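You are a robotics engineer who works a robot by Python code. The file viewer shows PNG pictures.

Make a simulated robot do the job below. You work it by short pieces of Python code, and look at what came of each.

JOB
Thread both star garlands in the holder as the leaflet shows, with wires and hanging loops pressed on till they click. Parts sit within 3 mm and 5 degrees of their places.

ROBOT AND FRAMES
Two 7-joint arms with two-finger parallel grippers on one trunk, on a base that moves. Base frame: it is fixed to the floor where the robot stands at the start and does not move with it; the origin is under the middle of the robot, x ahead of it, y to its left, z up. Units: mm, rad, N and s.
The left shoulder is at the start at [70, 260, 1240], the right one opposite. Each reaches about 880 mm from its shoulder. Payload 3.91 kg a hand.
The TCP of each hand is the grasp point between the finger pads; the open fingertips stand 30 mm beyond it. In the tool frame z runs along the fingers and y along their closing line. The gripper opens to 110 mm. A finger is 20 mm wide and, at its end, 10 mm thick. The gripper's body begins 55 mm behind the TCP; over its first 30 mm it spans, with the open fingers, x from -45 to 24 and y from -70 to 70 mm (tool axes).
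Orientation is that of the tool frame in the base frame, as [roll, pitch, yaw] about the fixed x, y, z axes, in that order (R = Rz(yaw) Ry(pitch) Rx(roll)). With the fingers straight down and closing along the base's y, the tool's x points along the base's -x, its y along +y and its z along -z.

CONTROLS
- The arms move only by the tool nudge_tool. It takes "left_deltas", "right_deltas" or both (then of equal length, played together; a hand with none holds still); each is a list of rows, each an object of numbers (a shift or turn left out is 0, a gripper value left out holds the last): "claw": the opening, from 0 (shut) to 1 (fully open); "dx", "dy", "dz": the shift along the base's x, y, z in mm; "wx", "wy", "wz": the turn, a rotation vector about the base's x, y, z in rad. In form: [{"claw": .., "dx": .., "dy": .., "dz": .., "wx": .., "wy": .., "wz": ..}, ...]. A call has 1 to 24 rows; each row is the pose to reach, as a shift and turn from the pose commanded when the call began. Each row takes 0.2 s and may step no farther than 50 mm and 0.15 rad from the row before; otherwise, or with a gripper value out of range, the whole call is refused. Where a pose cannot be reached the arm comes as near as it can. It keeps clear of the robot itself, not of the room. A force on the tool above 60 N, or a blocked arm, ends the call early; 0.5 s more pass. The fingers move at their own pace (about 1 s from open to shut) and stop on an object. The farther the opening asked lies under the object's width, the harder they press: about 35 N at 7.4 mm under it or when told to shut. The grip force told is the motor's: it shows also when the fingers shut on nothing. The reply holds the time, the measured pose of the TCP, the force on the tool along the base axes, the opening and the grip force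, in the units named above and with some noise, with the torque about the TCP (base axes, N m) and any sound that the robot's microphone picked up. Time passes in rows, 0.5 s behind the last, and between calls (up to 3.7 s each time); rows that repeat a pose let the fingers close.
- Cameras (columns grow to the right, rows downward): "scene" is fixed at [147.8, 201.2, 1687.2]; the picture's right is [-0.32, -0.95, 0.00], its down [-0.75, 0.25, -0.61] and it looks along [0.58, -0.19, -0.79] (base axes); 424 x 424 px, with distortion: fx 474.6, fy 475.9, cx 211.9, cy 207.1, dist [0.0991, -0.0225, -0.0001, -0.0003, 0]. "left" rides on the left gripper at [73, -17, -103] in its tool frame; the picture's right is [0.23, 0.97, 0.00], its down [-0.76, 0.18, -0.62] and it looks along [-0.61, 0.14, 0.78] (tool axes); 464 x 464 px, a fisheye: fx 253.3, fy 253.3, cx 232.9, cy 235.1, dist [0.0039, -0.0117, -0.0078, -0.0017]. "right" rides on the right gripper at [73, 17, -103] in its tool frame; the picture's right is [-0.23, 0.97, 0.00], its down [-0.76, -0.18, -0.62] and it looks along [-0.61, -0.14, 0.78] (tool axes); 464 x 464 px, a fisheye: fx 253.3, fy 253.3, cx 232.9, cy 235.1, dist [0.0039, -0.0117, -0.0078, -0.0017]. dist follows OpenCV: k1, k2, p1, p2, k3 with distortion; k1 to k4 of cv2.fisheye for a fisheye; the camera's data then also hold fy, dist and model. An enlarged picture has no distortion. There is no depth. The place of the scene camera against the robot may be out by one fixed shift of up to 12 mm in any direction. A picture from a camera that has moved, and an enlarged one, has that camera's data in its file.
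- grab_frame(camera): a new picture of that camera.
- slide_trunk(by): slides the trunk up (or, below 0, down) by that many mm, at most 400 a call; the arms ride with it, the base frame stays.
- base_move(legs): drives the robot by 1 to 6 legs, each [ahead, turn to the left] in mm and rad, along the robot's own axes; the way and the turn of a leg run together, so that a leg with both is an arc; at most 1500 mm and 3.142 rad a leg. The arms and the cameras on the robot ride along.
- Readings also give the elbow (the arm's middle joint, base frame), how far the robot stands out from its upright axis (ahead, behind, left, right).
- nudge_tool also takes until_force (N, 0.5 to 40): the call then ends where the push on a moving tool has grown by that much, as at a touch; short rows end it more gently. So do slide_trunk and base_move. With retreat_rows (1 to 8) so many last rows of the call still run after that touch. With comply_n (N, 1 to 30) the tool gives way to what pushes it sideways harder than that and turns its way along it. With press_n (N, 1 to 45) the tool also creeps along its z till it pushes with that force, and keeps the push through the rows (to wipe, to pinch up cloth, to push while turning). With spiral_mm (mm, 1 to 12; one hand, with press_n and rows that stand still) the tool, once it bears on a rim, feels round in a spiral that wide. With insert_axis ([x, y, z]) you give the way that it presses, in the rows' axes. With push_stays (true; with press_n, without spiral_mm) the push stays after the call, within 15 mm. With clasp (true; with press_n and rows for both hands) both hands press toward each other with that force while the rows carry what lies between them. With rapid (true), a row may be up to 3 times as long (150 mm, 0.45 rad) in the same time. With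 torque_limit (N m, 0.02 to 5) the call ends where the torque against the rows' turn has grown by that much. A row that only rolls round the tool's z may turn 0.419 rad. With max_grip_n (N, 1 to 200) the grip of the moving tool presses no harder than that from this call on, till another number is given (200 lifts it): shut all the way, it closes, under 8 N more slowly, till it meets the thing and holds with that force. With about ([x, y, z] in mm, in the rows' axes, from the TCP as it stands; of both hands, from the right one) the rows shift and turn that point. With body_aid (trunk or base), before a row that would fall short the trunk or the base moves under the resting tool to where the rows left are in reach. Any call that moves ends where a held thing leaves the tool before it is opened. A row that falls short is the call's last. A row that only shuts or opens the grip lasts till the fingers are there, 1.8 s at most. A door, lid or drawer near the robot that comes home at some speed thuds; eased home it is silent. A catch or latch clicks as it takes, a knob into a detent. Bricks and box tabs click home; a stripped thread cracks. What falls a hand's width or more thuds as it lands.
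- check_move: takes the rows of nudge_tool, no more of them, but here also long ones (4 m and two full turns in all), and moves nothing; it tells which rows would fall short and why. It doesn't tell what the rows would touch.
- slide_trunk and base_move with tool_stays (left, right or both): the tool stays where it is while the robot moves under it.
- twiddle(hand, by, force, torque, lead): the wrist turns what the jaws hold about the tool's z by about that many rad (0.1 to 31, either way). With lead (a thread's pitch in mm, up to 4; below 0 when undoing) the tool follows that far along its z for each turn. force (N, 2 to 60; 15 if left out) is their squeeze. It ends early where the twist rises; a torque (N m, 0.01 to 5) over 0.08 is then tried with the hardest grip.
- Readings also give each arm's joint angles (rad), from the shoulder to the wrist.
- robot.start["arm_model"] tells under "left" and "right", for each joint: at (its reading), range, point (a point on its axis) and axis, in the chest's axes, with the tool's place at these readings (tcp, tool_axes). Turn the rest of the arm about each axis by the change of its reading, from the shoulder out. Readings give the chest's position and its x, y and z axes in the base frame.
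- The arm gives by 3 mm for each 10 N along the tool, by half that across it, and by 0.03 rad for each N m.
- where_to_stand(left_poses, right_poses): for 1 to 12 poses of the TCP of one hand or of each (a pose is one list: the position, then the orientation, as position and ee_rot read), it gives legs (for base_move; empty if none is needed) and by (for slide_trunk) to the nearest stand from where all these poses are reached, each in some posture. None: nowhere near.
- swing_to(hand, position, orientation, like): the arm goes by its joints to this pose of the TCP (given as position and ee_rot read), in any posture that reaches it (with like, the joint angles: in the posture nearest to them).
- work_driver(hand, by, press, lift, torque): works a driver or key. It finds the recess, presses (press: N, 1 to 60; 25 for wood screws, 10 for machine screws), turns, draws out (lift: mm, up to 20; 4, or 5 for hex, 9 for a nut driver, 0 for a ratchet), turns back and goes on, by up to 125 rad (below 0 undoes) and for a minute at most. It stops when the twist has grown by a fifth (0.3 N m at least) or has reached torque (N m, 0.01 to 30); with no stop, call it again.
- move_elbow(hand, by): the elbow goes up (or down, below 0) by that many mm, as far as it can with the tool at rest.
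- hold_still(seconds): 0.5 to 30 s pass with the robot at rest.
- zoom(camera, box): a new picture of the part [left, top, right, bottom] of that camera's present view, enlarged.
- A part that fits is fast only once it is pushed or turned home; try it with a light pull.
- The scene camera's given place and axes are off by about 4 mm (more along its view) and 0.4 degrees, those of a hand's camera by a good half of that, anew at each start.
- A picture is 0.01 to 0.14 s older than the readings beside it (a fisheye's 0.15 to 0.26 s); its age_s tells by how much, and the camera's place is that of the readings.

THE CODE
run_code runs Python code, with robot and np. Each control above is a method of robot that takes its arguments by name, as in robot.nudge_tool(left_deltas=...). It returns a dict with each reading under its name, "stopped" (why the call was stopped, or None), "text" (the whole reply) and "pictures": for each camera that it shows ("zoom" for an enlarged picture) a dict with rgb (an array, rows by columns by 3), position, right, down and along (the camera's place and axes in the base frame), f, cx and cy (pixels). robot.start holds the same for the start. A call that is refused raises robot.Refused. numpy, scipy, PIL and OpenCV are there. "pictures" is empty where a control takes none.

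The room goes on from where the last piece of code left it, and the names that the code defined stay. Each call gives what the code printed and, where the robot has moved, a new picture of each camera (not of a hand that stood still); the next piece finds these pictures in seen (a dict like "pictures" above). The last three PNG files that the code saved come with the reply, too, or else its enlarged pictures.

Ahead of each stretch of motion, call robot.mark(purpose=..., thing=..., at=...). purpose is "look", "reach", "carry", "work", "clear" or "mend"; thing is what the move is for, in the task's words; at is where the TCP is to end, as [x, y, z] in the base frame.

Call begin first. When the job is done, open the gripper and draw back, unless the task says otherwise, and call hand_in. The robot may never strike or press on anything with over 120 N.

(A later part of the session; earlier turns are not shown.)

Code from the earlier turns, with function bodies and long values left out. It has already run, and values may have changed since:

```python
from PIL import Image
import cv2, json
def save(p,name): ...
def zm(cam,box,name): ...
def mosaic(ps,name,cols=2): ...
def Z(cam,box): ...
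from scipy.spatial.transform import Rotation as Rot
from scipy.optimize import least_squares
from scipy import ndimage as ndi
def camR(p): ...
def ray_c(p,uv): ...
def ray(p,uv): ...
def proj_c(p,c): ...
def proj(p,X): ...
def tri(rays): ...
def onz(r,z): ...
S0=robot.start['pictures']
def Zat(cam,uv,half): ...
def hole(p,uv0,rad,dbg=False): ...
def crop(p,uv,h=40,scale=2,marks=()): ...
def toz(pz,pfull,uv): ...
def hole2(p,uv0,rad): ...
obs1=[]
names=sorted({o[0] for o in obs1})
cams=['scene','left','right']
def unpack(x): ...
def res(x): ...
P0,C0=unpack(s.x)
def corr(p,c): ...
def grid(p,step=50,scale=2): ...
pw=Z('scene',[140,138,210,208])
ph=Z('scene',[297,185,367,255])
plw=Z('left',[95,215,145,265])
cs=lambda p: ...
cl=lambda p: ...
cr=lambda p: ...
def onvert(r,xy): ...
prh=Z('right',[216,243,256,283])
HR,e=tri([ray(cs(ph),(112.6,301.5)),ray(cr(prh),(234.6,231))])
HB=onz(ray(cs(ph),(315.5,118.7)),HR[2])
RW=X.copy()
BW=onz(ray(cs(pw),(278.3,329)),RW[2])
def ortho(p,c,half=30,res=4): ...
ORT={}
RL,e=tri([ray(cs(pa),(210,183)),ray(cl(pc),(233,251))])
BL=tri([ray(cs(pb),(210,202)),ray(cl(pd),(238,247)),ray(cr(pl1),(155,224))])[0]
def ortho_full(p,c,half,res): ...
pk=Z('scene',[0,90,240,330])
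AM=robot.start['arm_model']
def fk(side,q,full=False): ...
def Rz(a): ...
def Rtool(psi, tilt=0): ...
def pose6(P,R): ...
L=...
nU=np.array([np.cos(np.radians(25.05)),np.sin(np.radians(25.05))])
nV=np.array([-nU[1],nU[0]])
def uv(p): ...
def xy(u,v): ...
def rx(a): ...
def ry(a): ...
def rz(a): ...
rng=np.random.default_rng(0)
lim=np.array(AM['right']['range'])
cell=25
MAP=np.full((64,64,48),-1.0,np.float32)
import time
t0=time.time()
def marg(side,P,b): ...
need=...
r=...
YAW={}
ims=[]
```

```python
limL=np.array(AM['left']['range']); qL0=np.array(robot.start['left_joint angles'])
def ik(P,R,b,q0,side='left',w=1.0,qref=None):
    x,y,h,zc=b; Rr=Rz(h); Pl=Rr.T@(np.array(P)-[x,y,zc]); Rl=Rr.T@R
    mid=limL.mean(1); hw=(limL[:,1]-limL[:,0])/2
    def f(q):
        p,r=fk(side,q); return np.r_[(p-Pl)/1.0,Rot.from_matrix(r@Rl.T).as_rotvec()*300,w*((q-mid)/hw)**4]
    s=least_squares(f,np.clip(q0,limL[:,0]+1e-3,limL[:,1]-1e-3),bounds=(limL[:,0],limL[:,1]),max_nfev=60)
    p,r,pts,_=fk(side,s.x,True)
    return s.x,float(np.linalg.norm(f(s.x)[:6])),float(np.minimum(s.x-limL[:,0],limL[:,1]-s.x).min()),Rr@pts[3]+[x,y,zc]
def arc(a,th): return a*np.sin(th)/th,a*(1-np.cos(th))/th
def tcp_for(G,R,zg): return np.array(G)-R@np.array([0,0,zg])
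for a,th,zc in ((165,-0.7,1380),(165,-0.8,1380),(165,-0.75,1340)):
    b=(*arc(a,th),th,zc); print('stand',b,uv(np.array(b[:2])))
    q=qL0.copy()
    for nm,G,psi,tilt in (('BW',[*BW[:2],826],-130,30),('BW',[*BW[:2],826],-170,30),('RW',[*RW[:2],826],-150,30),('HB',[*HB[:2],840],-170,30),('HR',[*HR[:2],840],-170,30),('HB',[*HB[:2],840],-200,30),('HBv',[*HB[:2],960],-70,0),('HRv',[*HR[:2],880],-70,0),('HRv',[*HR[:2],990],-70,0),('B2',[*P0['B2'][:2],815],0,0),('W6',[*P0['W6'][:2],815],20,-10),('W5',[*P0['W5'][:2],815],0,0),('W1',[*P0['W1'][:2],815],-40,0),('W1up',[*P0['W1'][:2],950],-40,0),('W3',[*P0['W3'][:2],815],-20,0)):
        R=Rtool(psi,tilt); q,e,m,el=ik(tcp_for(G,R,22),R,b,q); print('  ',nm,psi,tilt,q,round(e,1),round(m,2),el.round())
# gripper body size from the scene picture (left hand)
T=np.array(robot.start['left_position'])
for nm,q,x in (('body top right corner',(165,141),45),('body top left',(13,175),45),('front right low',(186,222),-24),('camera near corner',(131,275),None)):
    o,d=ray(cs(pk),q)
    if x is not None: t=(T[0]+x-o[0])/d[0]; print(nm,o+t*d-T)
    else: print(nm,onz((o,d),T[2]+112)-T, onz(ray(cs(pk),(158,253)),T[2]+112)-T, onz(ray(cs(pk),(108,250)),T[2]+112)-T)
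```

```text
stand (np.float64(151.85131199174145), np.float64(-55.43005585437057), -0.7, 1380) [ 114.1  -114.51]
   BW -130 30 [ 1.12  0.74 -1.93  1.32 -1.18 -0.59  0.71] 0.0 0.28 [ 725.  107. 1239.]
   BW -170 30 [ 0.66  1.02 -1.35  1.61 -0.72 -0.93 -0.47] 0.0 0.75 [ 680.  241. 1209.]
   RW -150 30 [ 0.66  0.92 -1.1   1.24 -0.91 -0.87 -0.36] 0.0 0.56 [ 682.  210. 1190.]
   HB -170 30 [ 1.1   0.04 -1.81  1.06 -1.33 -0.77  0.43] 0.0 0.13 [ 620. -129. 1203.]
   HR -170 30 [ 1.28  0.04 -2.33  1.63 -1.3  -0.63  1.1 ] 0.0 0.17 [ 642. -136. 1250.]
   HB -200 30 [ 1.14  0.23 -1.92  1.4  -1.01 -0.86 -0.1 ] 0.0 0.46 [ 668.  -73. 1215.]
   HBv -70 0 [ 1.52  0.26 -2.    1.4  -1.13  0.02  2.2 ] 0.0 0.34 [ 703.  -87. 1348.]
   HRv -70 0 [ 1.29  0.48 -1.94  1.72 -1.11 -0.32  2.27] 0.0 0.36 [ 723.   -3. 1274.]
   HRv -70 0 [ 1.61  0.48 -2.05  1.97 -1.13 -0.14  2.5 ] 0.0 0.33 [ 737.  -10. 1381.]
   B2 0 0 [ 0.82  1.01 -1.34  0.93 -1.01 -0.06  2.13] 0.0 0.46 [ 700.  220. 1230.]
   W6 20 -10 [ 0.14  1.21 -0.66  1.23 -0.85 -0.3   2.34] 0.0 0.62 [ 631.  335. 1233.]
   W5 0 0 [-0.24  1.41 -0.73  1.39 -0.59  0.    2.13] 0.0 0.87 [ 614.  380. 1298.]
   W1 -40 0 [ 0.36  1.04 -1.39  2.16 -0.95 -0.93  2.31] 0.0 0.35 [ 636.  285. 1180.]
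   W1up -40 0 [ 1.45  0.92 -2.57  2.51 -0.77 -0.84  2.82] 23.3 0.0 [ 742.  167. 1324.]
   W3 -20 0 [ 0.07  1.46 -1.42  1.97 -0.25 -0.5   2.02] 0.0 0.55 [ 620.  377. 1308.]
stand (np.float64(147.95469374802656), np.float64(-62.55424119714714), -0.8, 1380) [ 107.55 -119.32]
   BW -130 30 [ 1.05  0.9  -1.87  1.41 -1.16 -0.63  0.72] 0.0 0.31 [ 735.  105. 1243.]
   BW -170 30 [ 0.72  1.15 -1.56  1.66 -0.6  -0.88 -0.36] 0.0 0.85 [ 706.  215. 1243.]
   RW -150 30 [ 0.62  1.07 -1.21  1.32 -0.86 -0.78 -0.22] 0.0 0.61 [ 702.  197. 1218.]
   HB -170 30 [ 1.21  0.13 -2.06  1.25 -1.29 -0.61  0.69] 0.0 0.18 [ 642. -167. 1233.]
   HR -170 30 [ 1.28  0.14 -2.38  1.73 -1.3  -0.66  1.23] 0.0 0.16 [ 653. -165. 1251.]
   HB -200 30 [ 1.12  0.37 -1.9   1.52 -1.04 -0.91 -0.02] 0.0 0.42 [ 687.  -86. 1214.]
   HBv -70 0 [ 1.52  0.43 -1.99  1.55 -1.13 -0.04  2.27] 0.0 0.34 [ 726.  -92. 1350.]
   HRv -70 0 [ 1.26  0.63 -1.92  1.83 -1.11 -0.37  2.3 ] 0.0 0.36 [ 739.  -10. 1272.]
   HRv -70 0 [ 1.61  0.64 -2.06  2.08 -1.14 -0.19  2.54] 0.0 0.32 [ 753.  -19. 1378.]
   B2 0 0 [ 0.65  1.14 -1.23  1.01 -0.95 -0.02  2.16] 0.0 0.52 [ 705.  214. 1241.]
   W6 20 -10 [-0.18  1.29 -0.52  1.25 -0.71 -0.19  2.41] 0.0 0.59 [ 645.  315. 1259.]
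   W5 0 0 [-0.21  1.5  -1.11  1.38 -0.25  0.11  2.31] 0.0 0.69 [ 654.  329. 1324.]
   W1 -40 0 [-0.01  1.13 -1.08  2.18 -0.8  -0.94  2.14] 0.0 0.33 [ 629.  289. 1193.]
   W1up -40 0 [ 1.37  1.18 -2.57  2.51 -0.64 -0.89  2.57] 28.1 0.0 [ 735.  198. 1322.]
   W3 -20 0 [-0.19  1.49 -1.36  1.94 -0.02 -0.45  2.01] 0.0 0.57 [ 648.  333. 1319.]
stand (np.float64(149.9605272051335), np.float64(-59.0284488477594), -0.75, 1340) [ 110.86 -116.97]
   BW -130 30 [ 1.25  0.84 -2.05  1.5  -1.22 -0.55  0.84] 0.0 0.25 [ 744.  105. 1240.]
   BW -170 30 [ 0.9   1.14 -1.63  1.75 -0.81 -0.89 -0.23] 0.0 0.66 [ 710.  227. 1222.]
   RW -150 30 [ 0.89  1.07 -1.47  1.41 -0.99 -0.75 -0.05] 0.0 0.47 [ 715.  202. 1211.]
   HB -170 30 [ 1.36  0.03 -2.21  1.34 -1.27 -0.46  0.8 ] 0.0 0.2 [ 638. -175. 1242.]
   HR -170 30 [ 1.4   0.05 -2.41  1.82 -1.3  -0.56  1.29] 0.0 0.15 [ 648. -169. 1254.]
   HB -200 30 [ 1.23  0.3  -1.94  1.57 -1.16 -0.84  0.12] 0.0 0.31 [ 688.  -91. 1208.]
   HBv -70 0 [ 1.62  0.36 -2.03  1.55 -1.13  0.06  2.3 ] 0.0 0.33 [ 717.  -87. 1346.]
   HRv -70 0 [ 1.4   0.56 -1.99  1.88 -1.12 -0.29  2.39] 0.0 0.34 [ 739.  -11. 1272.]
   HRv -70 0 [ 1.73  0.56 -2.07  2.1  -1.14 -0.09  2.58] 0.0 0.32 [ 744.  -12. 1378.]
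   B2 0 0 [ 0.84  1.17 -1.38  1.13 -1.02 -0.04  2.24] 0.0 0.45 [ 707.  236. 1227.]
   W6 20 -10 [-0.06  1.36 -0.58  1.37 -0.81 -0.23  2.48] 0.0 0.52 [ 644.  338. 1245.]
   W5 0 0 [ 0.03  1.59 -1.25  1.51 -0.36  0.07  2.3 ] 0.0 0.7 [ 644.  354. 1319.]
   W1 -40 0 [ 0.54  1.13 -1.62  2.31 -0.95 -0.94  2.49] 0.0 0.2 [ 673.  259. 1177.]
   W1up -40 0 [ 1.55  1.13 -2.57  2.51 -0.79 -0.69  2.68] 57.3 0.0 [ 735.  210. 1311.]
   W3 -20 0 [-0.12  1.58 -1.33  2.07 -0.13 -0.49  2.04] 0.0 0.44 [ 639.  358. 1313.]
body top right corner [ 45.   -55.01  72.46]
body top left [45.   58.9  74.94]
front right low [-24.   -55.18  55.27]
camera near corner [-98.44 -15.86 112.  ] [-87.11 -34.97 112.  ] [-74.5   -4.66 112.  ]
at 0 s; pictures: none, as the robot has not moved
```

```python
need=[[P0[k][0],P0[k][1],z] for k in ('W6','B2','RB3','W5','W1','W3','RB1','BB','Y1') for z in (837,910)]+[[HR[0],HR[1],z] for z in (900,1010)]+[[HB[0],HB[1],z] for z in (900,1010)]+[[*xy(500,-300),990]]
out=[]
for u0 in (60,80,100,120):
  for v0 in range(-300,0,25):
    for h in range(-50,-10,5):
      for zc in (1340,1380,1410):
        b=(*xy(u0,v0),np.radians(h),zc); ms=[marg('left',P,b) for P in need]; out.append((min(ms),u0,v0,h,zc))
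out.sort(reverse=True); print([(round(float(o[0]),2),)+o[1:] for o in out[:40]])
```

```text
[(0.31, 80, -25, -50, 1410), (0.3, 100, -50, -45, 1410), (0.28, 80, -50, -50, 1410), (0.28, 80, -50, -45, 1410), (0.28, 60, -175, -35, 1410), (0.27, 120, -75, -40, 1410), (0.26, 80, -75, -40, 1410), (0.26, 80, -150, -35, 1410), (0.26, 80, -25, -50, 1380), (0.26, 60, -50, -45, 1380), (0.25, 60, -75, -50, 1410), (0.25, 60, -100, -50, 1410), (0.25, 80, -75, -45, 1410), (0.25, 60, -75, -45, 1410), (0.25, 60, -150, -40, 1410), (0.25, 60, -50, -50, 1380), (0.25, 60, -75, -45, 1380), (0.25, 80, -100, -45, 1410), (0.25, 80, -125, -40, 1410), (0.25, 80, -200, -30, 1410), (0.25, 100, -75, -40, 1410), (0.24, 60, -50, -40, 1340), (0.24, 80, -225, -25, 1410), (0.24, 80, -125, -35, 1410), (0.24, 60, -50, -50, 1410), (0.24, 60, -100, -45, 1410), (0.24, 60, -200, -30, 1410), (0.24, 100, -25, -50, 1410), (0.24, 100, -75, -45, 1410), (0.24, 100, -75, -50, 1410), (0.24, 100, -100, -40, 1410), (0.24, 100, -175, -30, 1410), (0.24, 80, -75, -50, 1410), (0.24, 80, -100, -40, 1410), (0.24, 120, -25, -50, 1410), (0.24, 120, -50, -45, 1410), (0.24, 120, -100, -40, 1410), (0.24, 120, -125, -35, 1410), (0.24, 120, -150, -30, 1410), (0.24, 100, -125, -35, 1410)]
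at 0 s; pictures: none, as the robot has not moved
```

```python
robot.mark(purpose='reach',thing='blue wire',at=[828,45,845])
r=robot.slide_trunk(by=160); print(r['text'])
r=robot.base_move(legs=[[125,-0.75]]); print(r['text']); last=r
```

```text
t: 2.6
left_position: [570.5, 276.6, 1288.6]
left_ee_rot: [-3.141, 0.002, -3.141]
left_wrist_force: [-0.1, 0.1, 0.0]
left_ft_torque: [-0.04, 0.0, -0.03]
left_grip_width: 109.9
left_finger_force: 0.1
left_joint angles: [2.086, 0.511, -1.976, 1.522, -1.459, 0.45, 2.515]
left_elbow: [375.3, 418.6, 1560.4]
right_position: [362.1, -134.3, 1230.6]
right_ee_rot: [3.14, -0.002, 3.141]
right_wrist_force: [0.5, 0.6, 0.3]
right_ft_torque: [0.0, -0.01, 0.01]
right_grip_width: 110.0
right_finger_force: 0.1
right_joint angles: [1.874, 0.368, -1.524, 2.405, -1.461, 0.305, -2.653]
right_elbow: [416.6, -367.2, 1509.0]
trunk travel left (down, up): [-910.0, 30.0]
robot x, y, heading: [-0.2, 2.4, -0.0]
stands out: [624.0, 284.0, 501.0, 436.0]
chest position: [1.1, 0.2, 1399.4]
chest axes: [[1.0, 0.0, -0.0006], [0.0, 1.0, -0.0001], [0.0006, 0.0001, 1.0]]
t: 5.1
left_position: [724.7, -222.3, 1288.3]
left_ee_rot: [-3.139, 0.0, 2.407]
left_wrist_force: [-0.1, 0.3, -0.3]
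left_ft_torque: [0.0, 0.02, 0.03]
left_grip_width: 109.9
left_finger_force: 0.0
left_joint angles: [2.086, 0.511, -1.974, 1.52, -1.461, 0.45, 2.513]
left_elbow: [673.3, 17.3, 1557.2]
right_position: [293.6, -387.1, 1233.0]
right_ee_rot: [-3.141, 0.001, 2.405]
right_wrist_force: [-0.3, 1.1, -0.2]
right_ft_torque: [0.0, 0.02, -0.03]
right_grip_width: 110.0
right_finger_force: 0.1
right_joint angles: [1.876, 0.37, -1.522, 2.407, -1.461, 0.309, -2.651]
right_elbow: [177.0, -599.3, 1509.5]
trunk travel left (down, up): [-910.0, 30.0]
robot x, y, heading: [114.7, -49.0, -0.74]
stands out: [623.0, 284.0, 503.0, 435.0]
chest position: [117.5, -43.4, 1399.7]
chest axes: [[0.7404, -0.6721, 0.0004], [0.6721, 0.7404, -0.0012], [0.0005, 0.0012, 1.0]]
at 5 s; pictures: scene, right, left
```

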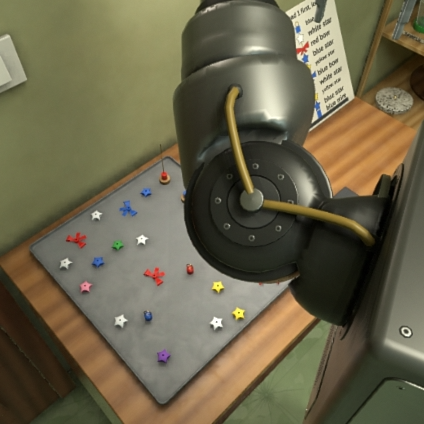

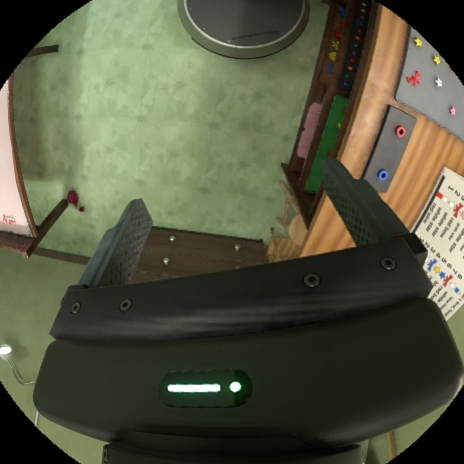

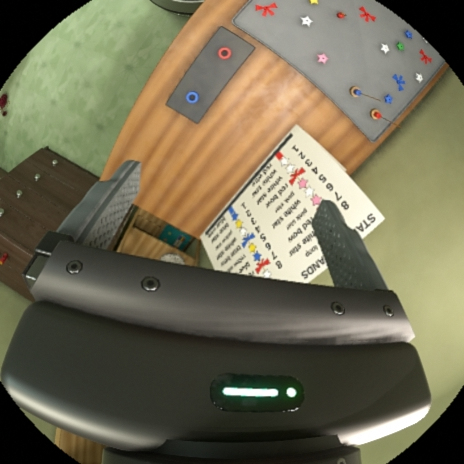

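```python
S1=dict(seen)
print({k:v for k,v in S1['left'].items() if k!='rgb'})
print('switch',[ (lambda o,d:(uv(o+d*(930-uv(o)[0])/uv(d)[0]),(o+d*(930-uv(o)[0])/uv(d)[0])[2]))(*ray(cs(S1['scene']),q)) for q in ((14,36),(27,78),(0,92))])
def look(cam,X,half,pf=None,cf=None):
    pf=pf or seen[cam]; cf=cf or {'left':cl,'right':cr,'scene':cs}[cam]
    return Zat(cam,proj(cf(pf),X),half)
ims=[]
RT=np.array([*RW[:2],932.3]); BT=np.array([*BW[:2],932.5])
pv={}
for nm,cam,X,h in (('w','left',(RW+BW)/2+[0,0,40],38),('h','left',(HR+HB)/2,38),('hr','right',(HR+HB)/2,38),('wall','left',[*xy(915,-220),803],38)):
    p=look(cam,X,h); pv[nm]=p; cf=cl if cam=='left' else cr; im=p['rgb'].copy()
    for Y in [RW,BW,RT,BT,HR,HB]+list(P0.values()):
        q=proj(cf(p),Y)
        if abs(q).max()<1e4: cv2.drawMarker(im,(int(round(q[0])),int(round(q[1]))),(0,255,255),cv2.MARKER_CROSS,7,1)
    ims.append(im)
mosaic(ims,'a.png')
```

```text
{'position': array([ 659.2, -184.8, 1394.1]), 'right': array([ 0.49,  0.87, -0.  ]), 'down': array([ 0.68, -0.38,  0.62]), 'along': array([ 0.54, -0.3 , -0.78]), 'f': 253.3, 'cx': 232.9, 'cy': 235.1, 'fy': 253.3, 'dist': array([ 0.  , -0.01, -0.01, -0.  ]), 'model': 'fisheye', 'age_s': 0.201}
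switch [(array([ 930.  , -116.15]), np.float64(1245.2433455201394)), (array([ 930.  , -110.84]), np.float64(1168.6120414050088)), (array([930. , -60.2]), np.float64(1166.6371678669689))]
at 5 s; pictures: a.png
```

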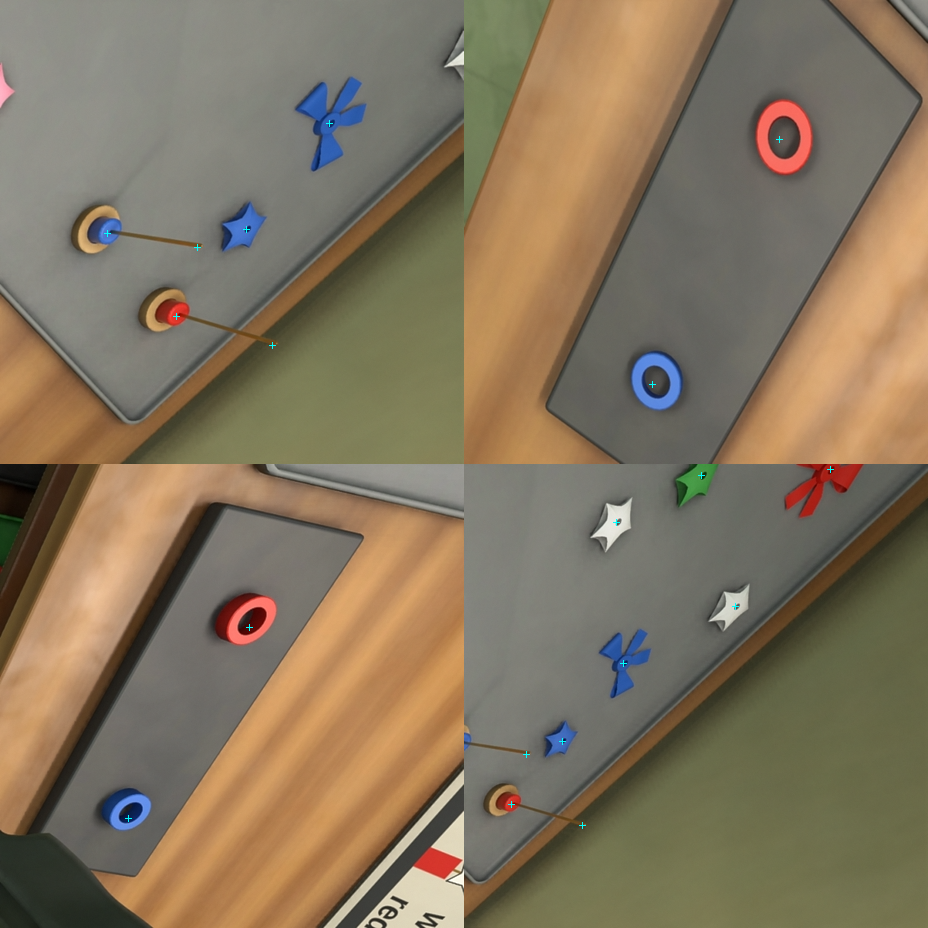

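```python
def projN(p,X):
    cc=(np.asarray(X,float)-p['position'])@camR(p)
    return np.stack([p['cx']+p['f']*cc[...,0]/cc[...,2],p['cy']+p['f']*cc[...,1]/cc[...,2]],-1)
def samp(g,q): return ndi.map_coordinates(g,[q[...,1],q[...,0]],order=1,mode='nearest')
def chan(p,kind='max'):
    a=p['rgb'].astype(float)
    g={'max':a.max(2),'red':a[...,0]-a[...,2],'blue':a[...,2]-a[...,0],'sat':a.max(2)-a.min(2),'mean':a.mean(2)}[kind]
    return ndi.gaussian_filter(g,0.8)
def circ(p,C,r,pol=1,search=2.0,kind='max',angs=None,freeR=False,ax=None):
    """fit a level circle of radius r near C; pol=+1: brighter outside. returns centre, radius, share of inliers"""
    g=chan(p,kind); C=np.array(C,float); A=np.eye(3) if ax is None else ax
    an=np.radians(np.arange(0,360,5.) if angs is None else angs); D=np.outer(np.cos(an),A[:,0])+np.outer(np.sin(an),A[:,1])
    mmpx=(camR(p).T@(C-p['position']))[2]/p['f']; dl=max(mmpx*1.2,0.12)
    if search>0:
        st=max(min(0.25,r/8),search/25); t=np.arange(-search,search+1e-6,st); G=np.stack(np.meshgrid(t,t),-1).reshape(-1,2); O=G@A[:,:2].T
        d2=max(dl,st)
        df=pol*(samp(g,projN(p,C+O[:,None]+(r+d2)*D))-samp(g,projN(p,C+O[:,None]+(r-d2)*D)))
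        sc=(np.sign(df)*np.sqrt(np.abs(df))).mean(1); C=C+O[np.argmax(sc)]
    R_=r
    for it in range(3):
        w=max(0.45,2*mmpx); s=np.linspace(-w,w,31); pts=C+(R_+s)[None,:,None]*D[:,None,:]
        gr=pol*(samp(g,projN(p,pts+dl*0.6*D[:,None]))-samp(g,projN(p,pts-dl*0.6*D[:,None])))
        mx=gr.max(1); ww=np.clip(gr-0.6*mx[:,None],0,None); ok=mx>max(0.25*np.percentile(mx,75),2)
        rr=R_+(ww*s).sum(1)/np.maximum(ww.sum(1),1e-9); E=(rr[:,None]*np.column_stack([np.cos(an),np.sin(an)]))[ok]
        if ok.sum()<8: return C,R_,0.0
        f=lambda x:np.linalg.norm(E-x[:2],axis=1)-(x[2] if freeR else r)
        so=least_squares(f,[0,0,R_],loss='cauchy',f_scale=max(0.05,0.4*mmpx)); C=C+A[:,:2]@so.x[:2]; R_=so.x[2] if freeR else r
    return C,R_,float((np.abs(f(so.x))<max(0.12,0.7*mmpx)).sum()/len(an))
def drawc(im,p,C,r,col=(0,255,255),M=None,ax=None):
    A=np.eye(3) if ax is None else ax; an=np.radians(np.arange(0,360,15.)); q=projN(p,C+r*(np.outer(np.cos(an),A[:,0])+np.outer(np.sin(an),A[:,1])))
    if M is not None: q=q@M[:,:2].T+M[:,2]
    for a in q: cv2.circle(im,(int(round(a[0]*4)),int(round(a[1]*4))),3,col,-1,cv2.LINE_AA,2)
def thumb(p,C,half_mm,circles=(),size=160,label=''):
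    q=projN(p,C); s=size/2/(half_mm*p['f']/(camR(p).T@(C-p['position']))[2])
    M=np.array([[s,0,size/2-q[0]*s],[0,s,size/2-q[1]*s]]); im=cv2.warpAffine(p['rgb'],M,(size,size),flags=cv2.INTER_CUBIC)
    for c in circles: drawc(im,p,c[0],c[1],M=M,ax=c[2] if len(c)>2 else None)
    cv2.putText(im,label,(2,12),0,0.42,(255,255,0),1); return im
# ---- joint fit
LM={k:v.copy() for k,v in P0.items()}; LM.update(HR=HR.copy(),HB=HB.copy(),RW=RW.copy(),BW=BW.copy(),RT=RT.copy(),BT=BT.copy())
PICS={}; OBS=[]; HE={'scene':np.zeros(6),'left':np.zeros(6),'right':np.zeros(6)}; PN={}
def true_cam(p,cam,pid=None,he=None,pn=None):
    he=HE[cam] if he is None else he; R=camR(p); o=np.array(p['position'],float)+R@he[:3]; R=R@Rot.from_rotvec(he[3:]/1000).as_matrix()
    pn=PN.get(pid) if pn is None else pn
    if pn is not None: o=o+pn[:3]; R=Rot.from_rotvec(pn[3:]/1000).as_matrix()@R
    q=dict(p); q['position']=o; q['right'],q['down'],q['along']=R.T; return q
for c in cams:
    R=camR(S0[c]); HE[c]=np.r_[R.T@C0[c][:3],R.T@C0[c][3:]]
def addpic(pid,cam,p): PICS[pid]=(cam,{k:p[k] for k in ('position','right','down','along')})
def addobs(pid,k,rc,sig=0.12):
    OBS[:]=[o for o in OBS if not(o[0]==pid and o[1]==k)]; OBS.append((pid,k,rc/np.linalg.norm(rc),sig))
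def obs3(pid,k,pt,X,sig=0.12): addobs(pid,k,camR(pt).T@(X-pt['position']),sig)
for c in cams: addpic(c+'0',c,S0[c])
for k,c,rc in obs1: addobs(c+'0',k,rc)
for pid,k,p,q in (('scene0','RW',pw,(144.3,215.7)),('left0','RW',plw,(200.5,282.5)),('scene0','BW',pw,(278.3,329)),('scene0','RT',pw,(122,38)),('scene0','BT',pw,(265.6,153.5)),('scene0','HR',ph,(112.6,301.5)),('scene0','HB',ph,(315.5,118.7)),('right0','HR',prh,(234.6,231))): addobs(pid,k,ray_c(p,q),0.25)
isbow=lambda k:k in('RB1','RB2','RB3','BB'); isstar=lambda k:k in names and not isbow(k)
def adjust(verbose=True):
    from scipy.sparse import lil_matrix
    ks=[k for k in LM if any(o[1]==k for o in OBS)]; ps=[p for p in PICS if PICS[p][0]!='scene' and any(o[0]==p for o in OBS)]
    nk=3*len(ks); ki={k:i for i,k in enumerate(ks)}; pi={p:i for i,p in enumerate(ps)}
    x0=np.r_[np.concatenate([LM[k] for k in ks]),np.concatenate([HE[c] for c in cams]),np.concatenate([PN.get(p,np.zeros(6)) for p in ps])]
    by={}
    for o in OBS: by.setdefault(o[0],[]).append(o)
    pre={p:(np.array([ki[o[1]] for o in os]),np.array([o[2] for o in os]),np.array([o[3] for o in os]),camR(PICS[p][1]),np.array(PICS[p][1]['position'],float)) for p,os in by.items()}
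    st=[ki[k] for k in ks if isstar(k)]; bo=[ki[k] for k in ks if isbow(k)]
    def f(x,det=False):
        L=x[:nk].reshape(-1,3); H=x[nk:nk+18].reshape(3,6); N=x[nk+18:].reshape(-1,6); r=[]; dd={}
        HRm=Rot.from_rotvec(H[:,3:]/1000).as_matrix(); NR=Rot.from_rotvec(N[:,3:]/1000).as_matrix()
        for p,(I,rc,sg,R,o) in pre.items():
            ci=cams.index(PICS[p][0]); o=o+R@H[ci,:3]; R=R@HRm[ci]
            if p in pi: o=o+N[pi[p],:3]; R=NR[pi[p]]@R
            c=(L[I]-o)@R; n=np.linalg.norm(c,axis=1)[:,None]; e=(c/n-rc)*n; r.append((e/sg[:,None]).ravel()); dd[p]=np.linalg.norm(e,axis=1)
        if det: return dd
        r.append((H/np.array([[7]*3+[5]*3,[2]*3+[3]*3,[2]*3+[3]*3])).ravel()); r.append((N/np.array([0.7]*3+[1.2]*3)).ravel())
        zs=L[st,2].mean(); r.append((L[st,2]-zs)/0.1); r.append((L[bo,2]-L[bo,2].mean())/0.1)
        for a,b in (('HR','HB'),('RW','BW'),('RT','BT')): r.append([(L[ki[a],2]-L[ki[b],2])/0.1])
        for a,b in (('RW','RT'),('BW','BT')): r.append((L[ki[a],:2]-L[ki[b],:2])/1.0)
        r.append((x[:nk]-x0[:nk])/30)
        return np.concatenate(r)
    s=least_squares(f,x0,loss='soft_l1',max_nfev=25); x=s.x
    for k in ks: LM[k]=x[3*ki[k]:3*ki[k]+3].copy()
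    for i,c in enumerate(cams): HE[c]=x[nk+6*i:nk+6*i+6].copy()
    for p in ps: PN[p]=x[nk+18+6*pi[p]:nk+24+6*pi[p]].copy()
    dd=f(x,True)
    if verbose:
        for p in list(dd)[-6:]: print(p,'noise',PN.get(p),'res',{o[1]:round(float(e),2) for o,e in zip(by[p],dd[p]) if e>0.2},len(dd[p]))
        print('hand-eye',HE['left'],HE['right'])
def zoom_on(cam,pf,X,half_mm,pid=None):
    t=true_cam(pf,cam,pid); q=proj(t,X); d=np.linalg.norm(X-t['position']); h=max(half_mm/d*pf['f'],12)
    return true_cam(Zat(cam,q,h),cam,pid)
def visible(cam,pf,X,edge=25):
    t=true_cam(pf,cam); c=camR(t).T@(X-t['position']); q=proj_c(t,c)
    return c[2]>0.55*np.linalg.norm(c) and edge<q[0]<464-edge and edge<q[1]<(250 if cam!='scene' else 400)
def see(pid,cam,pf,ks,search=3.0,minq=0.6,ims=None):
    addpic(pid,cam,pf)
    for k in ks:
        if not visible(cam,pf,LM[k],15): continue
        big=k in('HR','HB'); p=zoom_on(cam,pf,LM[k],30 if big else 22,pid)
        r=7.5 if big else 1.8
        C,R_,qual=circ(p,LM[k],r,1,search,freeR=big)
        d=np.linalg.norm(C-p['position'])
        if qual>=minq: obs3(pid,k,p,C,max(0.06,d/4000))
        if ims is not None: ims.append(thumb(p,C,18,[(C,R_)],label='%s %.2f %.1f'%(k,qual,R_)))
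ims=[]
see('left1','left',S1['left'],names+['HR','HB'],4,ims=ims); see('right1','right',S1['right'],names+['HR','HB'],5,ims=ims); see('scene0','scene',S1['scene'],['W6','RB3'],ims=ims)
mosaic(ims,'a.png',6)
Image.fromarray(grid(pv['w'])).save('b.png')
```

```text
at 5 s; pictures: a.png, b.png
```

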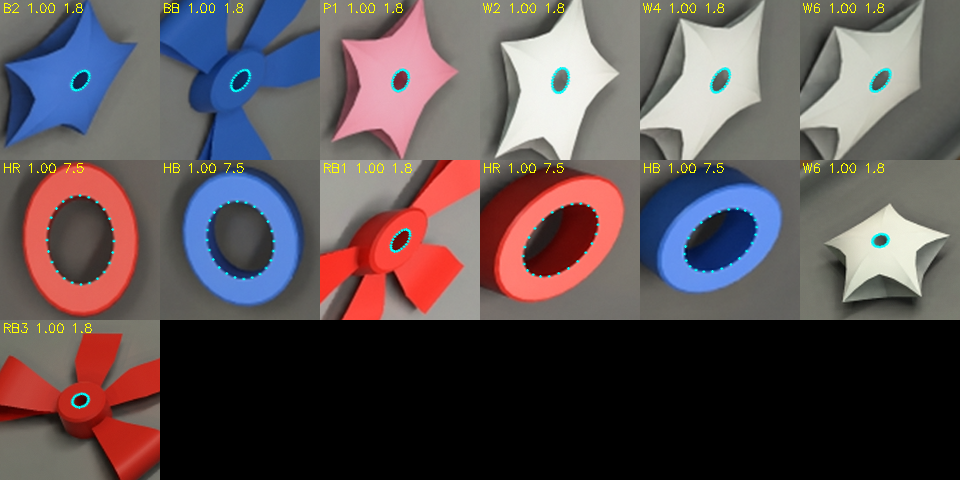

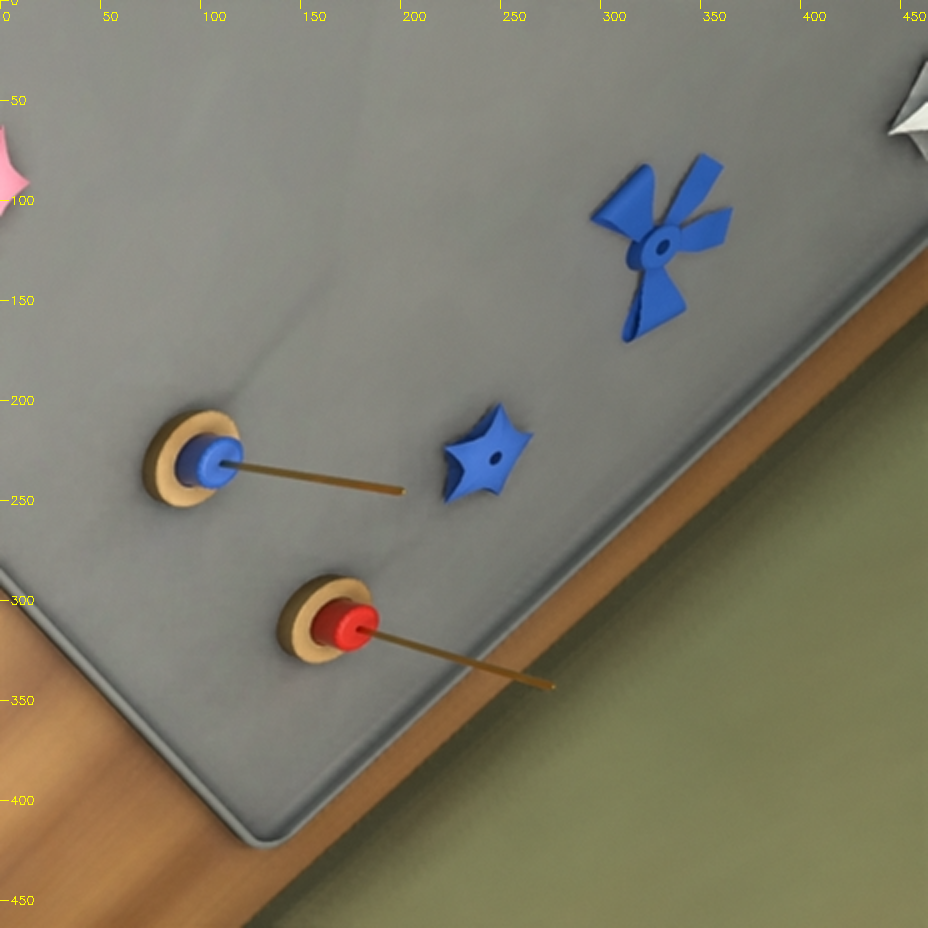

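```python
for k,q in (('BW',(110.5,231.5)),('BT',(201.5,245.3)),('RW',(179,314)),('RT',(277,343))): addobs('left1',k,ray_c(pv['w'],q),0.25)
adjust()
for k in ('BW','BT','RW','RT','HB','HR','W6','B2','RB1','W1'): print(k,LM[k])
def Rof(e): return Rot.from_euler('xyz',e).as_matrix()
for r_,pic in ((robot.start,S0['left']),(last,S1['left'])):
    Rt=Rof(r_['left_ee_rot']); print('mount',Rt.T@(pic['position']-np.array(r_['left_position'])),np.round((Rt.T@camR(pic)).ravel(),4).tolist())
CMD={'P':np.array(last['left_position'],float),'R':Rof(last['left_ee_rot']),'claw':1.0}
def path_rows(wps,vmax=40,wmax=0.13,nmin=3,blend=0.0,ease=True,about=0.0):
    """wps: list of (P,R,claw); smooth rows from the commanded pose through them"""
    from scipy.spatial.transform import Slerp
    Ps=[CMD['P']]+[np.array(w[0],float) for w in wps]; Rs=[CMD['R']]+[w[1] for w in wps]; Cs=[CMD['claw']]+[w[2] for w in wps]
    Ps=[P+R[:,2]*about for P,R in zip(Ps,Rs)]
    seg=[max(np.linalg.norm(Ps[i+1]-Ps[i])/vmax,Rot.from_matrix(Rs[i+1]@Rs[i].T).magnitude()/wmax,1e-4) for i in range(len(wps))]
    T=np.r_[0,np.cumsum(seg)]; N=600; t=np.linspace(0,T[-1],N)
    Pd=np.column_stack([np.interp(t,T,[P[j] for P in Ps]) for j in range(3)]); Q=Slerp(T,Rot.from_matrix(np.array(Rs)))(t).as_quat(); Cd=np.interp(t,T,Cs)
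    for i in range(1,N):
        if Q[i]@Q[i-1]<0: Q[i]=-Q[i]
    if blend>0 and len(wps)>1:
        sg=min(blend/T[-1]*N,N/8); m=int(4*sg)+1
        def sm(A):
            B=np.concatenate([2*A[0]-A[m:0:-1],A,2*A[-1]-A[-2:-m-2:-1]]); return ndi.gaussian_filter1d(B,sg,axis=0)[m:-m]
        Pd=sm(Pd); Q=sm(Q)
    n=max(nmin,int(np.ceil(T[-1]+(1.6 if ease else 0))))
    w=np.ones(n)
    if ease and n>=3:
        w[0]=0.5; w[-1]=0.35
        if n>=5: w[1]=0.9; w[-2]=0.7
    s=np.cumsum(w)/w.sum(); out=[]
    for a in s:
        i=int(round(a*(N-1))); R=Rot.from_quat(Q[i]).as_matrix(); out.append((Pd[i]-R[:,2]*about,R,float(Cd[i])))
    out[-1]=(np.array(wps[-1][0],float),wps[-1][1],wps[-1][2])
    return out
def to_rows(poses):
    rows=[]
    for P,R,c in poses:
        d=P-CMD['P']; w=Rot.from_matrix(R@CMD['R'].T).as_rotvec()
        rows.append(dict(dx=float(d[0]),dy=float(d[1]),dz=float(d[2]),wx=float(w[0]),wy=float(w[1]),wz=float(w[2]),claw=float(np.clip(c,0,1))))
    return rows
LOG=[]
def run(poses,quiet=False,**kw):
    global last
    for i in range(0,len(poses),24):
        part=poses[i:i+24]; r=robot.nudge_tool(left_deltas=to_rows(part),**kw); last=r
        Pm=np.array(r['left_position'],float); Rm=Rof(r['left_ee_rot'])
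        if r['stopped'] or any(k in kw for k in ('press_n','comply_n')): CMD.update(P=Pm,R=Rm,claw=part[-1][2])
        else: CMD.update(P=part[-1][0].copy(),R=part[-1][1].copy(),claw=part[-1][2])
        LOG.append((part[-1],r)); 
        if not quiet:
            print('t',r['t'],'P',Pm,'err',Pm-part[-1][0],'rot err',Rot.from_matrix(Rm@part[-1][1].T).as_rotvec()*1000,'F',r['left_wrist_force'],'w',r['left_grip_width'],r['left_finger_force'],'q',np.array(r['left_joint angles']),'chest z',r['chest position'][2],'stop:',r['stopped'])
            ex=[l for l in r['text'].split('\n') if not l.startswith(('t:','left_','right_','trunk travel','robot x','stands out','chest '))]
            if ex: print('   ',ex)
        if r['stopped']: break
    return r
def chk(poses):
    print(len(poses),robot.check_move(left_deltas=to_rows(poses[:24]))['text'])
Rw=Rtool(-175,30)
G=np.array([*LM['BW'][:2],826.]); Ppre=tcp_for(G,Rw,22)-Rw[:,2]*70
ps=path_rows([(CMD['P']+[0,60,-80],Rtool(-85,8),0.7),(Ppre,Rw,0.36)],blend=2,wmax=0.14); print(Ppre); chk(ps)
```

```text
scene0 noise None res {'RT': 0.24} 24
left0 noise [ 0.06  0.04  0.16 -0.27 -0.33 -0.68] res {} 19
right0 noise [ 0.11  0.13 -0.31 -0.18  0.14  0.16] res {} 8
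left1 noise [-0.19 -0.14 -0.43  0.63 -0.24  0.37] res {'RT': 0.23} 12
right1 noise [ 0.01 -0.06  0.53  0.01 -0.56  0.09] res {} 3
hand-eye [-2.29 -1.56  1.6  -1.21  0.37  3.37] [ 1.13  2.18 -0.26 -1.25  2.81 -0.4 ]
BW [826.91  45.   835.53]
BT [826.75  44.99 934.79]
RW [898.79  78.94 835.54]
RT [898.68  78.93 934.79]
HB [ 677.45 -295.78  832.75]
HR [ 627.   -187.63  832.75]
W6 [843.91 254.39 819.81]
B2 [874.37 130.71 819.82]
RB1 [569.49 -56.88 815.78]
W1 [511.39  77.54 819.85]
mount [  72.6   -16.52 -104.44] [0.2287, -0.7628, -0.6049, 0.9735, 0.1781, 0.1434, -0.0016, -0.6216, 0.7833]
mount [  73.74  -16.35 -105.76] [0.2253, -0.7621, -0.607, 0.9743, 0.1753, 0.1414, -0.0013, -0.6233, 0.782]
[781.08  40.99 905.67]
19 every row is in reach
at 5 s; pictures: scene
```

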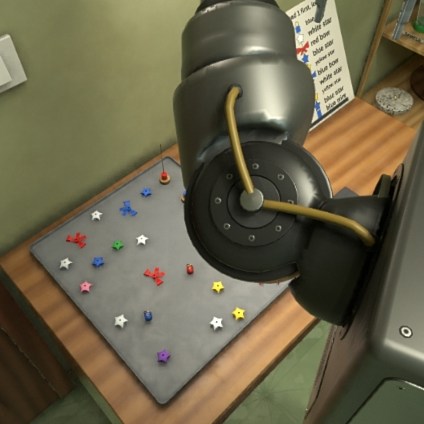

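```python
robot.mark(purpose='reach',thing='blue wire',at=[float(v) for v in tcp_for(G,Rw,22)])
Ppre=tcp_for(G,Rw,22)-Rw[:,2]*45
ps=path_rows([(CMD['P']+[-5,80,-70],Rtool(-88,8),0.7),(Ppre-Rw[:,2]*90+[0,-10,0],Rtool(-165,27),0.42),(Ppre,Rw,0.36)],blend=1.5,wmax=0.14); chk(ps)
r=run(ps)
```

```text
20 every row is in reach
t 10.0 P [792.7  43.5 882.9] err [-0.84  1.42 -1.12] rot err [-1.07 -3.51  0.93] F [0.2, -0.6, 0.3] w 39.8 0.0 q [ 1.21  1.01 -2.16  1.68 -0.57 -0.79 -0.21] chest z 1398.9 stop: None
    ["left joints allow a turn about the tool's z of: [2.967, -6.283]"]
at 10 s; pictures: scene, left
```

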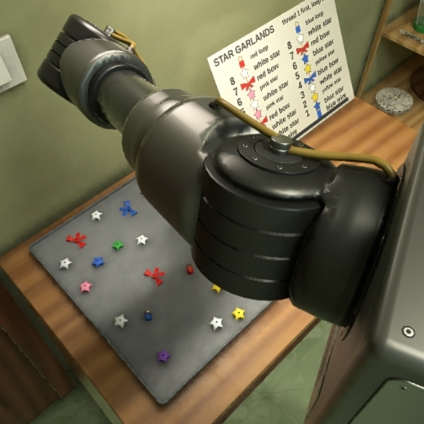

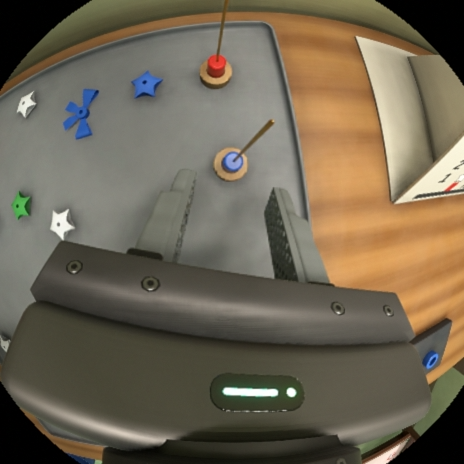

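```python
S2=seen['left']; ims=[]
see('left2','left',S2,['B2','BB','W6','G','W4'],4,ims=ims)
pz=Z('left',[200,105,290,195]); Image.fromarray(grid(pz)).save('b.png')
pf_=Z('left',[150,155,310,315]); Image.fromarray(grid(pf_)).save('c.png')
t=true_cam(pz,'left'); print(projN(t,LM['BW']),projN(t,LM['BT']))
for k in ('BW','RW'):
    p=zoom_on('left',S2,LM[k],22); C,R_,q=circ(p,LM[k]-[0,0,17.2],13,-1,3,kind='red',freeR=True); print(k,C,R_,q); ims.append(thumb(p,C,20,[(C,R_)]))
mosaic(ims,'a.png',6)
Rt=Rof(last['left_ee_rot']); print('mount',Rt.T@(S2['position']-np.array(last['left_position'])),np.round((Rt.T@camR(S2)).ravel(),4).tolist())
print('mount vs cmd',CMD['R'].T@(S2['position']-CMD['P']))
```

```text
[194.74 352.31] [403.08 206.54]
BW [829.4   44.   818.33] 12.687776091158138 0.08333333333333333
RW [900.41  82.69 818.34] 13.09116849696592 0.2361111111111111
mount [  75.14  -16.41 -104.86] [0.2272, -0.7615, -0.607, 0.9739, 0.1773, 0.142, -0.0005, -0.6234, 0.7819]
mount vs cmd [  73.58  -18.09 -104.48]
at 10 s; pictures: b.png, c.png, a.png
```

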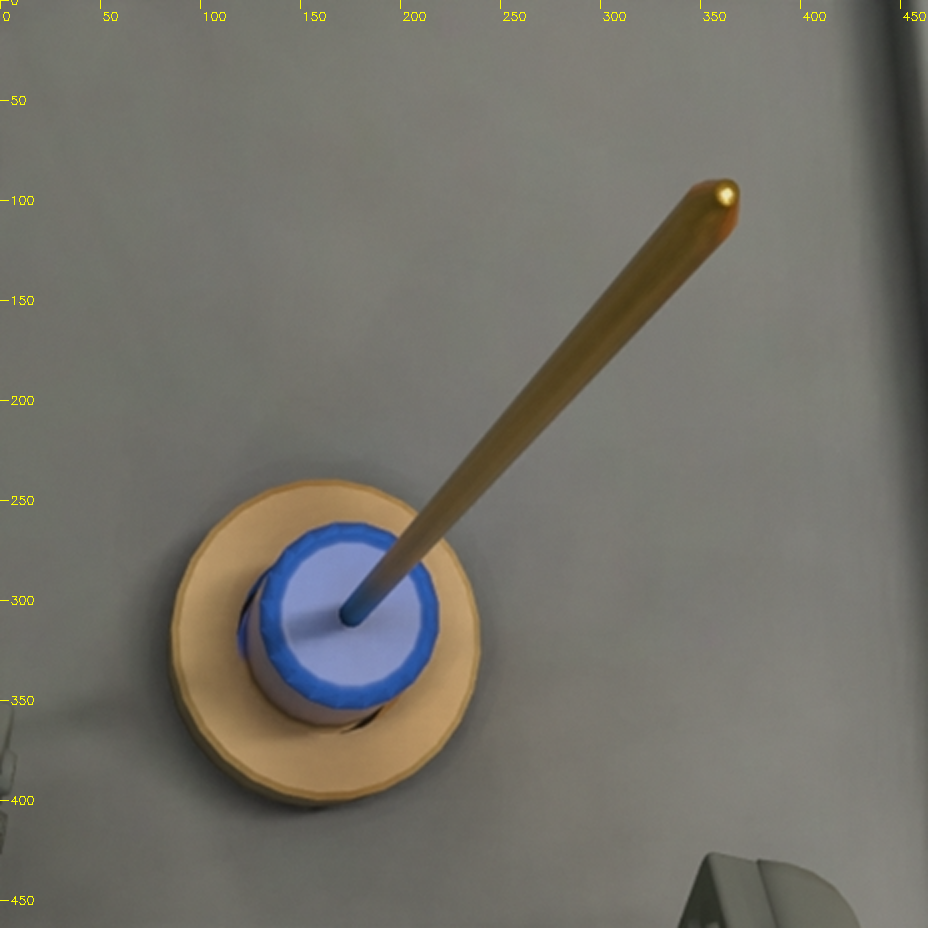

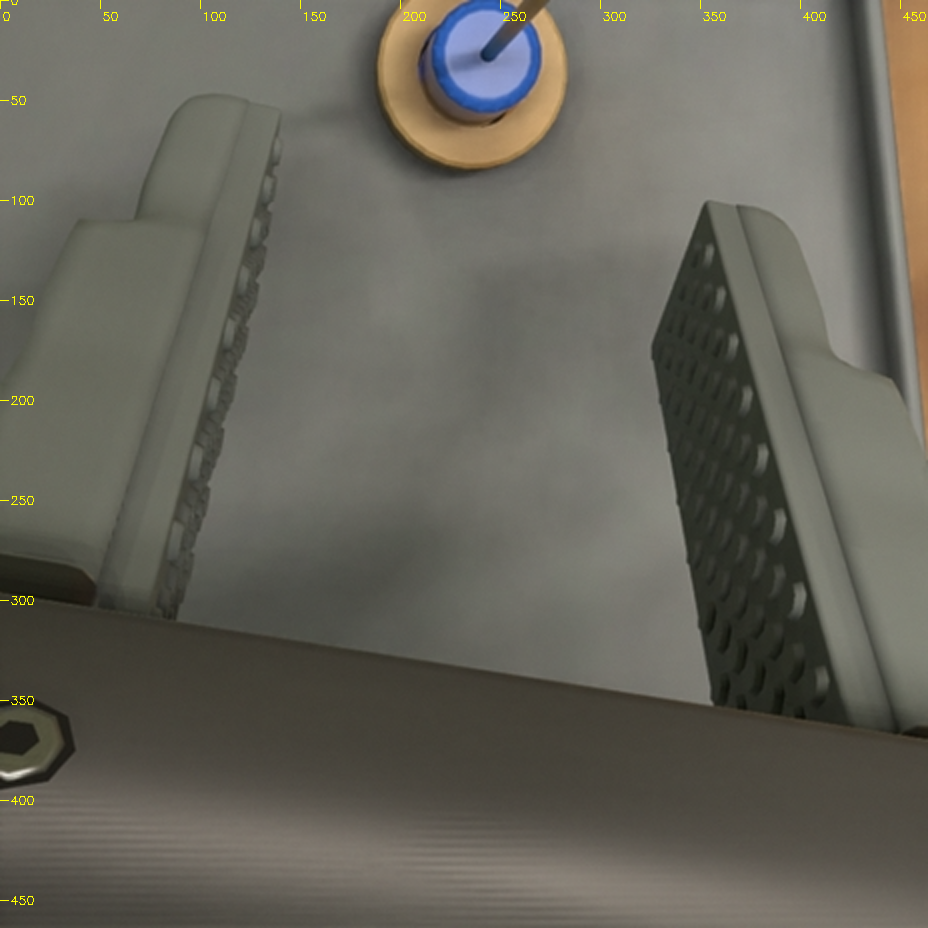

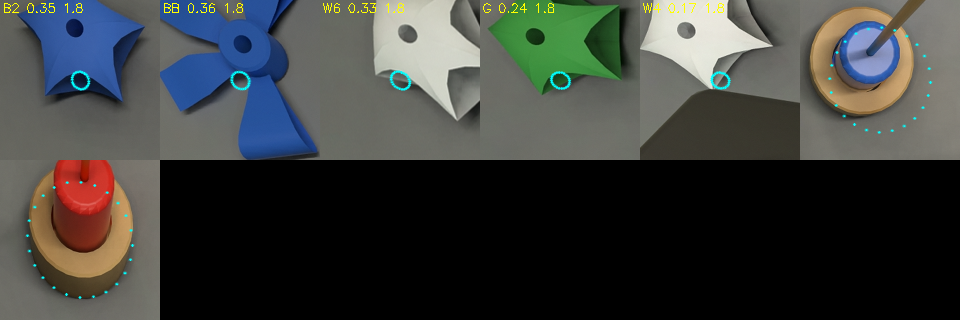

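```python
addobs('left2','BW',ray_c(pz,(174.5,307.5)),0.1); addobs('left2','BT',ray_c(pz,(362.5,96.5)),0.1)
OBS[:]=[o for o in OBS if not(o[0]=='left2' and o[1] not in('BW','BT'))]
adjust(False)
ims=[]; see('left2','left',S2,['B2','BB','W6','G','W4'],5,ims=ims); adjust()
p=zoom_on('left',S2,LM['RW'],22,'left2'); ims.append(thumb(p,LM['RW'],18,[(LM['RW'],7),(LM['RW'],0.9)]))
mosaic(ims,'a.png',6)
for k in ('BW','BT','RW','RT','HB','HR','W6','B2','RB1','W1'): print(k,LM[k])
print(HE)
```

```text
scene0 noise None res {'RT': 0.22} 24
left0 noise [ 0.12  0.13 -0.04 -0.22 -0.36 -0.84] res {} 19
right0 noise [ 0.19  0.18 -0.52 -0.3   0.15  0.22] res {} 8
left1 noise [-0.16 -0.17 -0.25  0.6  -0.28  0.19] res {'RT': 0.21} 12
right1 noise [-0.01 -0.06  0.79  0.08 -0.67  0.11] res {} 3
left2 noise [-0.17 -0.11  0.12 -0.18 -0.17  0.31] res {} 6
hand-eye [-0.45  0.91  2.66 -0.8   1.28  2.87] [ 1.9   3.13  0.25 -1.27  3.51 -0.83]
BW [830.58  46.9  833.91]
BT [830.58  46.78 933.63]
RW [902.85  81.01 833.91]
RT [902.76  80.95 933.63]
HB [ 680.73 -295.65  831.1 ]
HR [ 629.97 -187.06  831.1 ]
W6 [847.59 257.28 818.14]
B2 [878.27 133.   818.12]
RB1 [572.07 -55.75 814.11]
W1 [513.6   79.25 818.17]
{'scene': array([-5.56, -6.25, -5.91, -5.43, -6.09, -3.25]), 'left': array([-0.45,  0.91,  2.66, -0.8 ,  1.28,  2.87]), 'right': array([ 1.9 ,  3.13,  0.25, -1.27,  3.51, -0.83])}
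at 10 s; pictures: a.png
```

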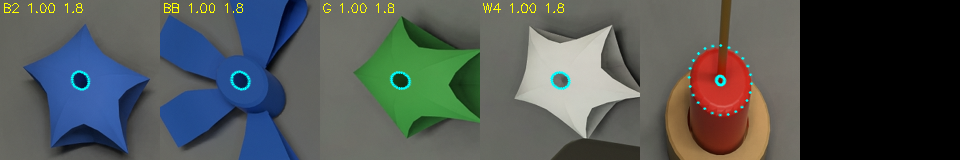

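```python
MS=[]
def note_mount(r,pic):
    Rt=Rof(r['left_ee_rot']); MS.append((Rt.T@(pic['position']-np.array(r['left_position'])),Rt.T@camR(pic)))
note_mount(robot.start,S0['left']); MS.append((np.array([73.74,-16.35,-105.76]),np.array([0.2253,-0.7621,-0.607,0.9743,0.1753,0.1414,-0.0013,-0.6233,0.782]).reshape(3,3))); note_mount(last,S2)
def mount():
    return np.mean([m[0] for m in MS],0),Rot.from_matrix(np.array([m[1] for m in MS])).mean().as_matrix()
def toolcam(p):
    """the zoom picture p with its camera placed in the tool frame"""
    t,R=mount(); q=dict(p); q['position']=t; q['right'],q['down'],q['along']=R.T; return true_cam(q,'left')
tc=toolcam(pf_); print('camera in tool',tc['position'],mount()[0])
for q,x in (((354,100.5),10),((326,174),-10),((140,54.5),10)):
    print(q,'at z=30:',onz(ray(tc,q),30))
pa_=Z('left',[255,180,295,220]); pb_=Z('left',[170,160,210,200])
mosaic([grid(pa_,50,1),grid(pb_,50,1)],'a.png')
```

```text
camera in tool [  71.42  -16.32 -103.51] [  73.83  -16.43 -105.02]
(354, 100.5) at z=30: [ 8.83 23.89 30.  ]
(326, 174) at z=30: [-10.78  23.73  30.  ]
(140, 54.5) at z=30: [  8.96 -22.71  30.  ]
at 10 s; pictures: a.png
```

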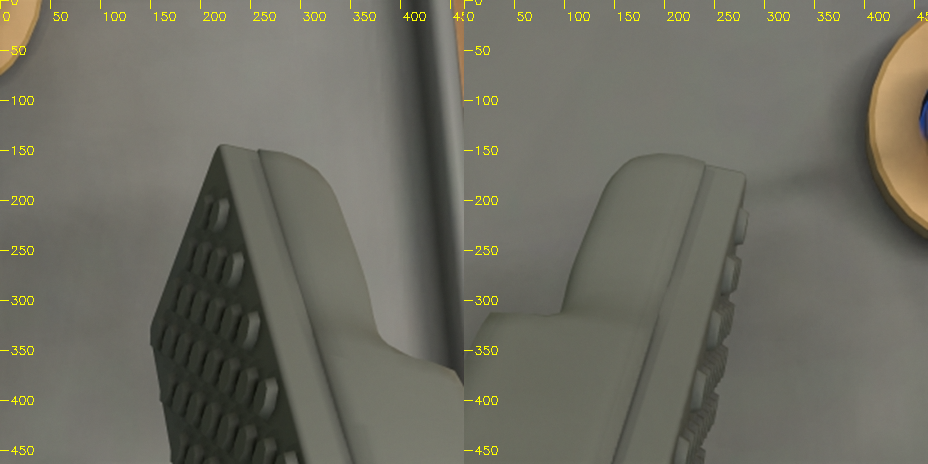

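```python
im=S1['left']['rgb']
a=cv2.resize(im[145:205,105:165],None,fx=8,fy=8,interpolation=cv2.INTER_CUBIC); b=cv2.resize(S0['left']['rgb'][185:245,295:355],None,fx=8,fy=8,interpolation=cv2.INTER_CUBIC)
mosaic([grid(a,40,1),grid(b,40,1)],'a.png')
tf=toolcam(S0['left'])
for y in (-58.3,-55,55,58.3): print(y,[ (proj(tf,[x,y,30])-([105,145] if y<0 else [295,185]))*8+3.5 for x in (9,-11)])
# pad edge farther up the finger
for q,x in (((421,362),9),((77,305),9)):
    o,d=ray(tc,q); print(o+d*(x-o[0])/d[0])
```

```text
-58.3 [array([264.14, 134.24]), array([255.29, 368.23])]
-55 [array([306.24, 140.46]), array([294.81, 374.75])]
55 [array([202.  , 109.91]), array([107.96, 308.94])]
58.3 [array([237.57, 119.2 ]), array([142.29, 316.36])]
[  9.    22.78 -43.76]
[  9.   -22.31 -43.24]
at 10 s; pictures: a.png
```

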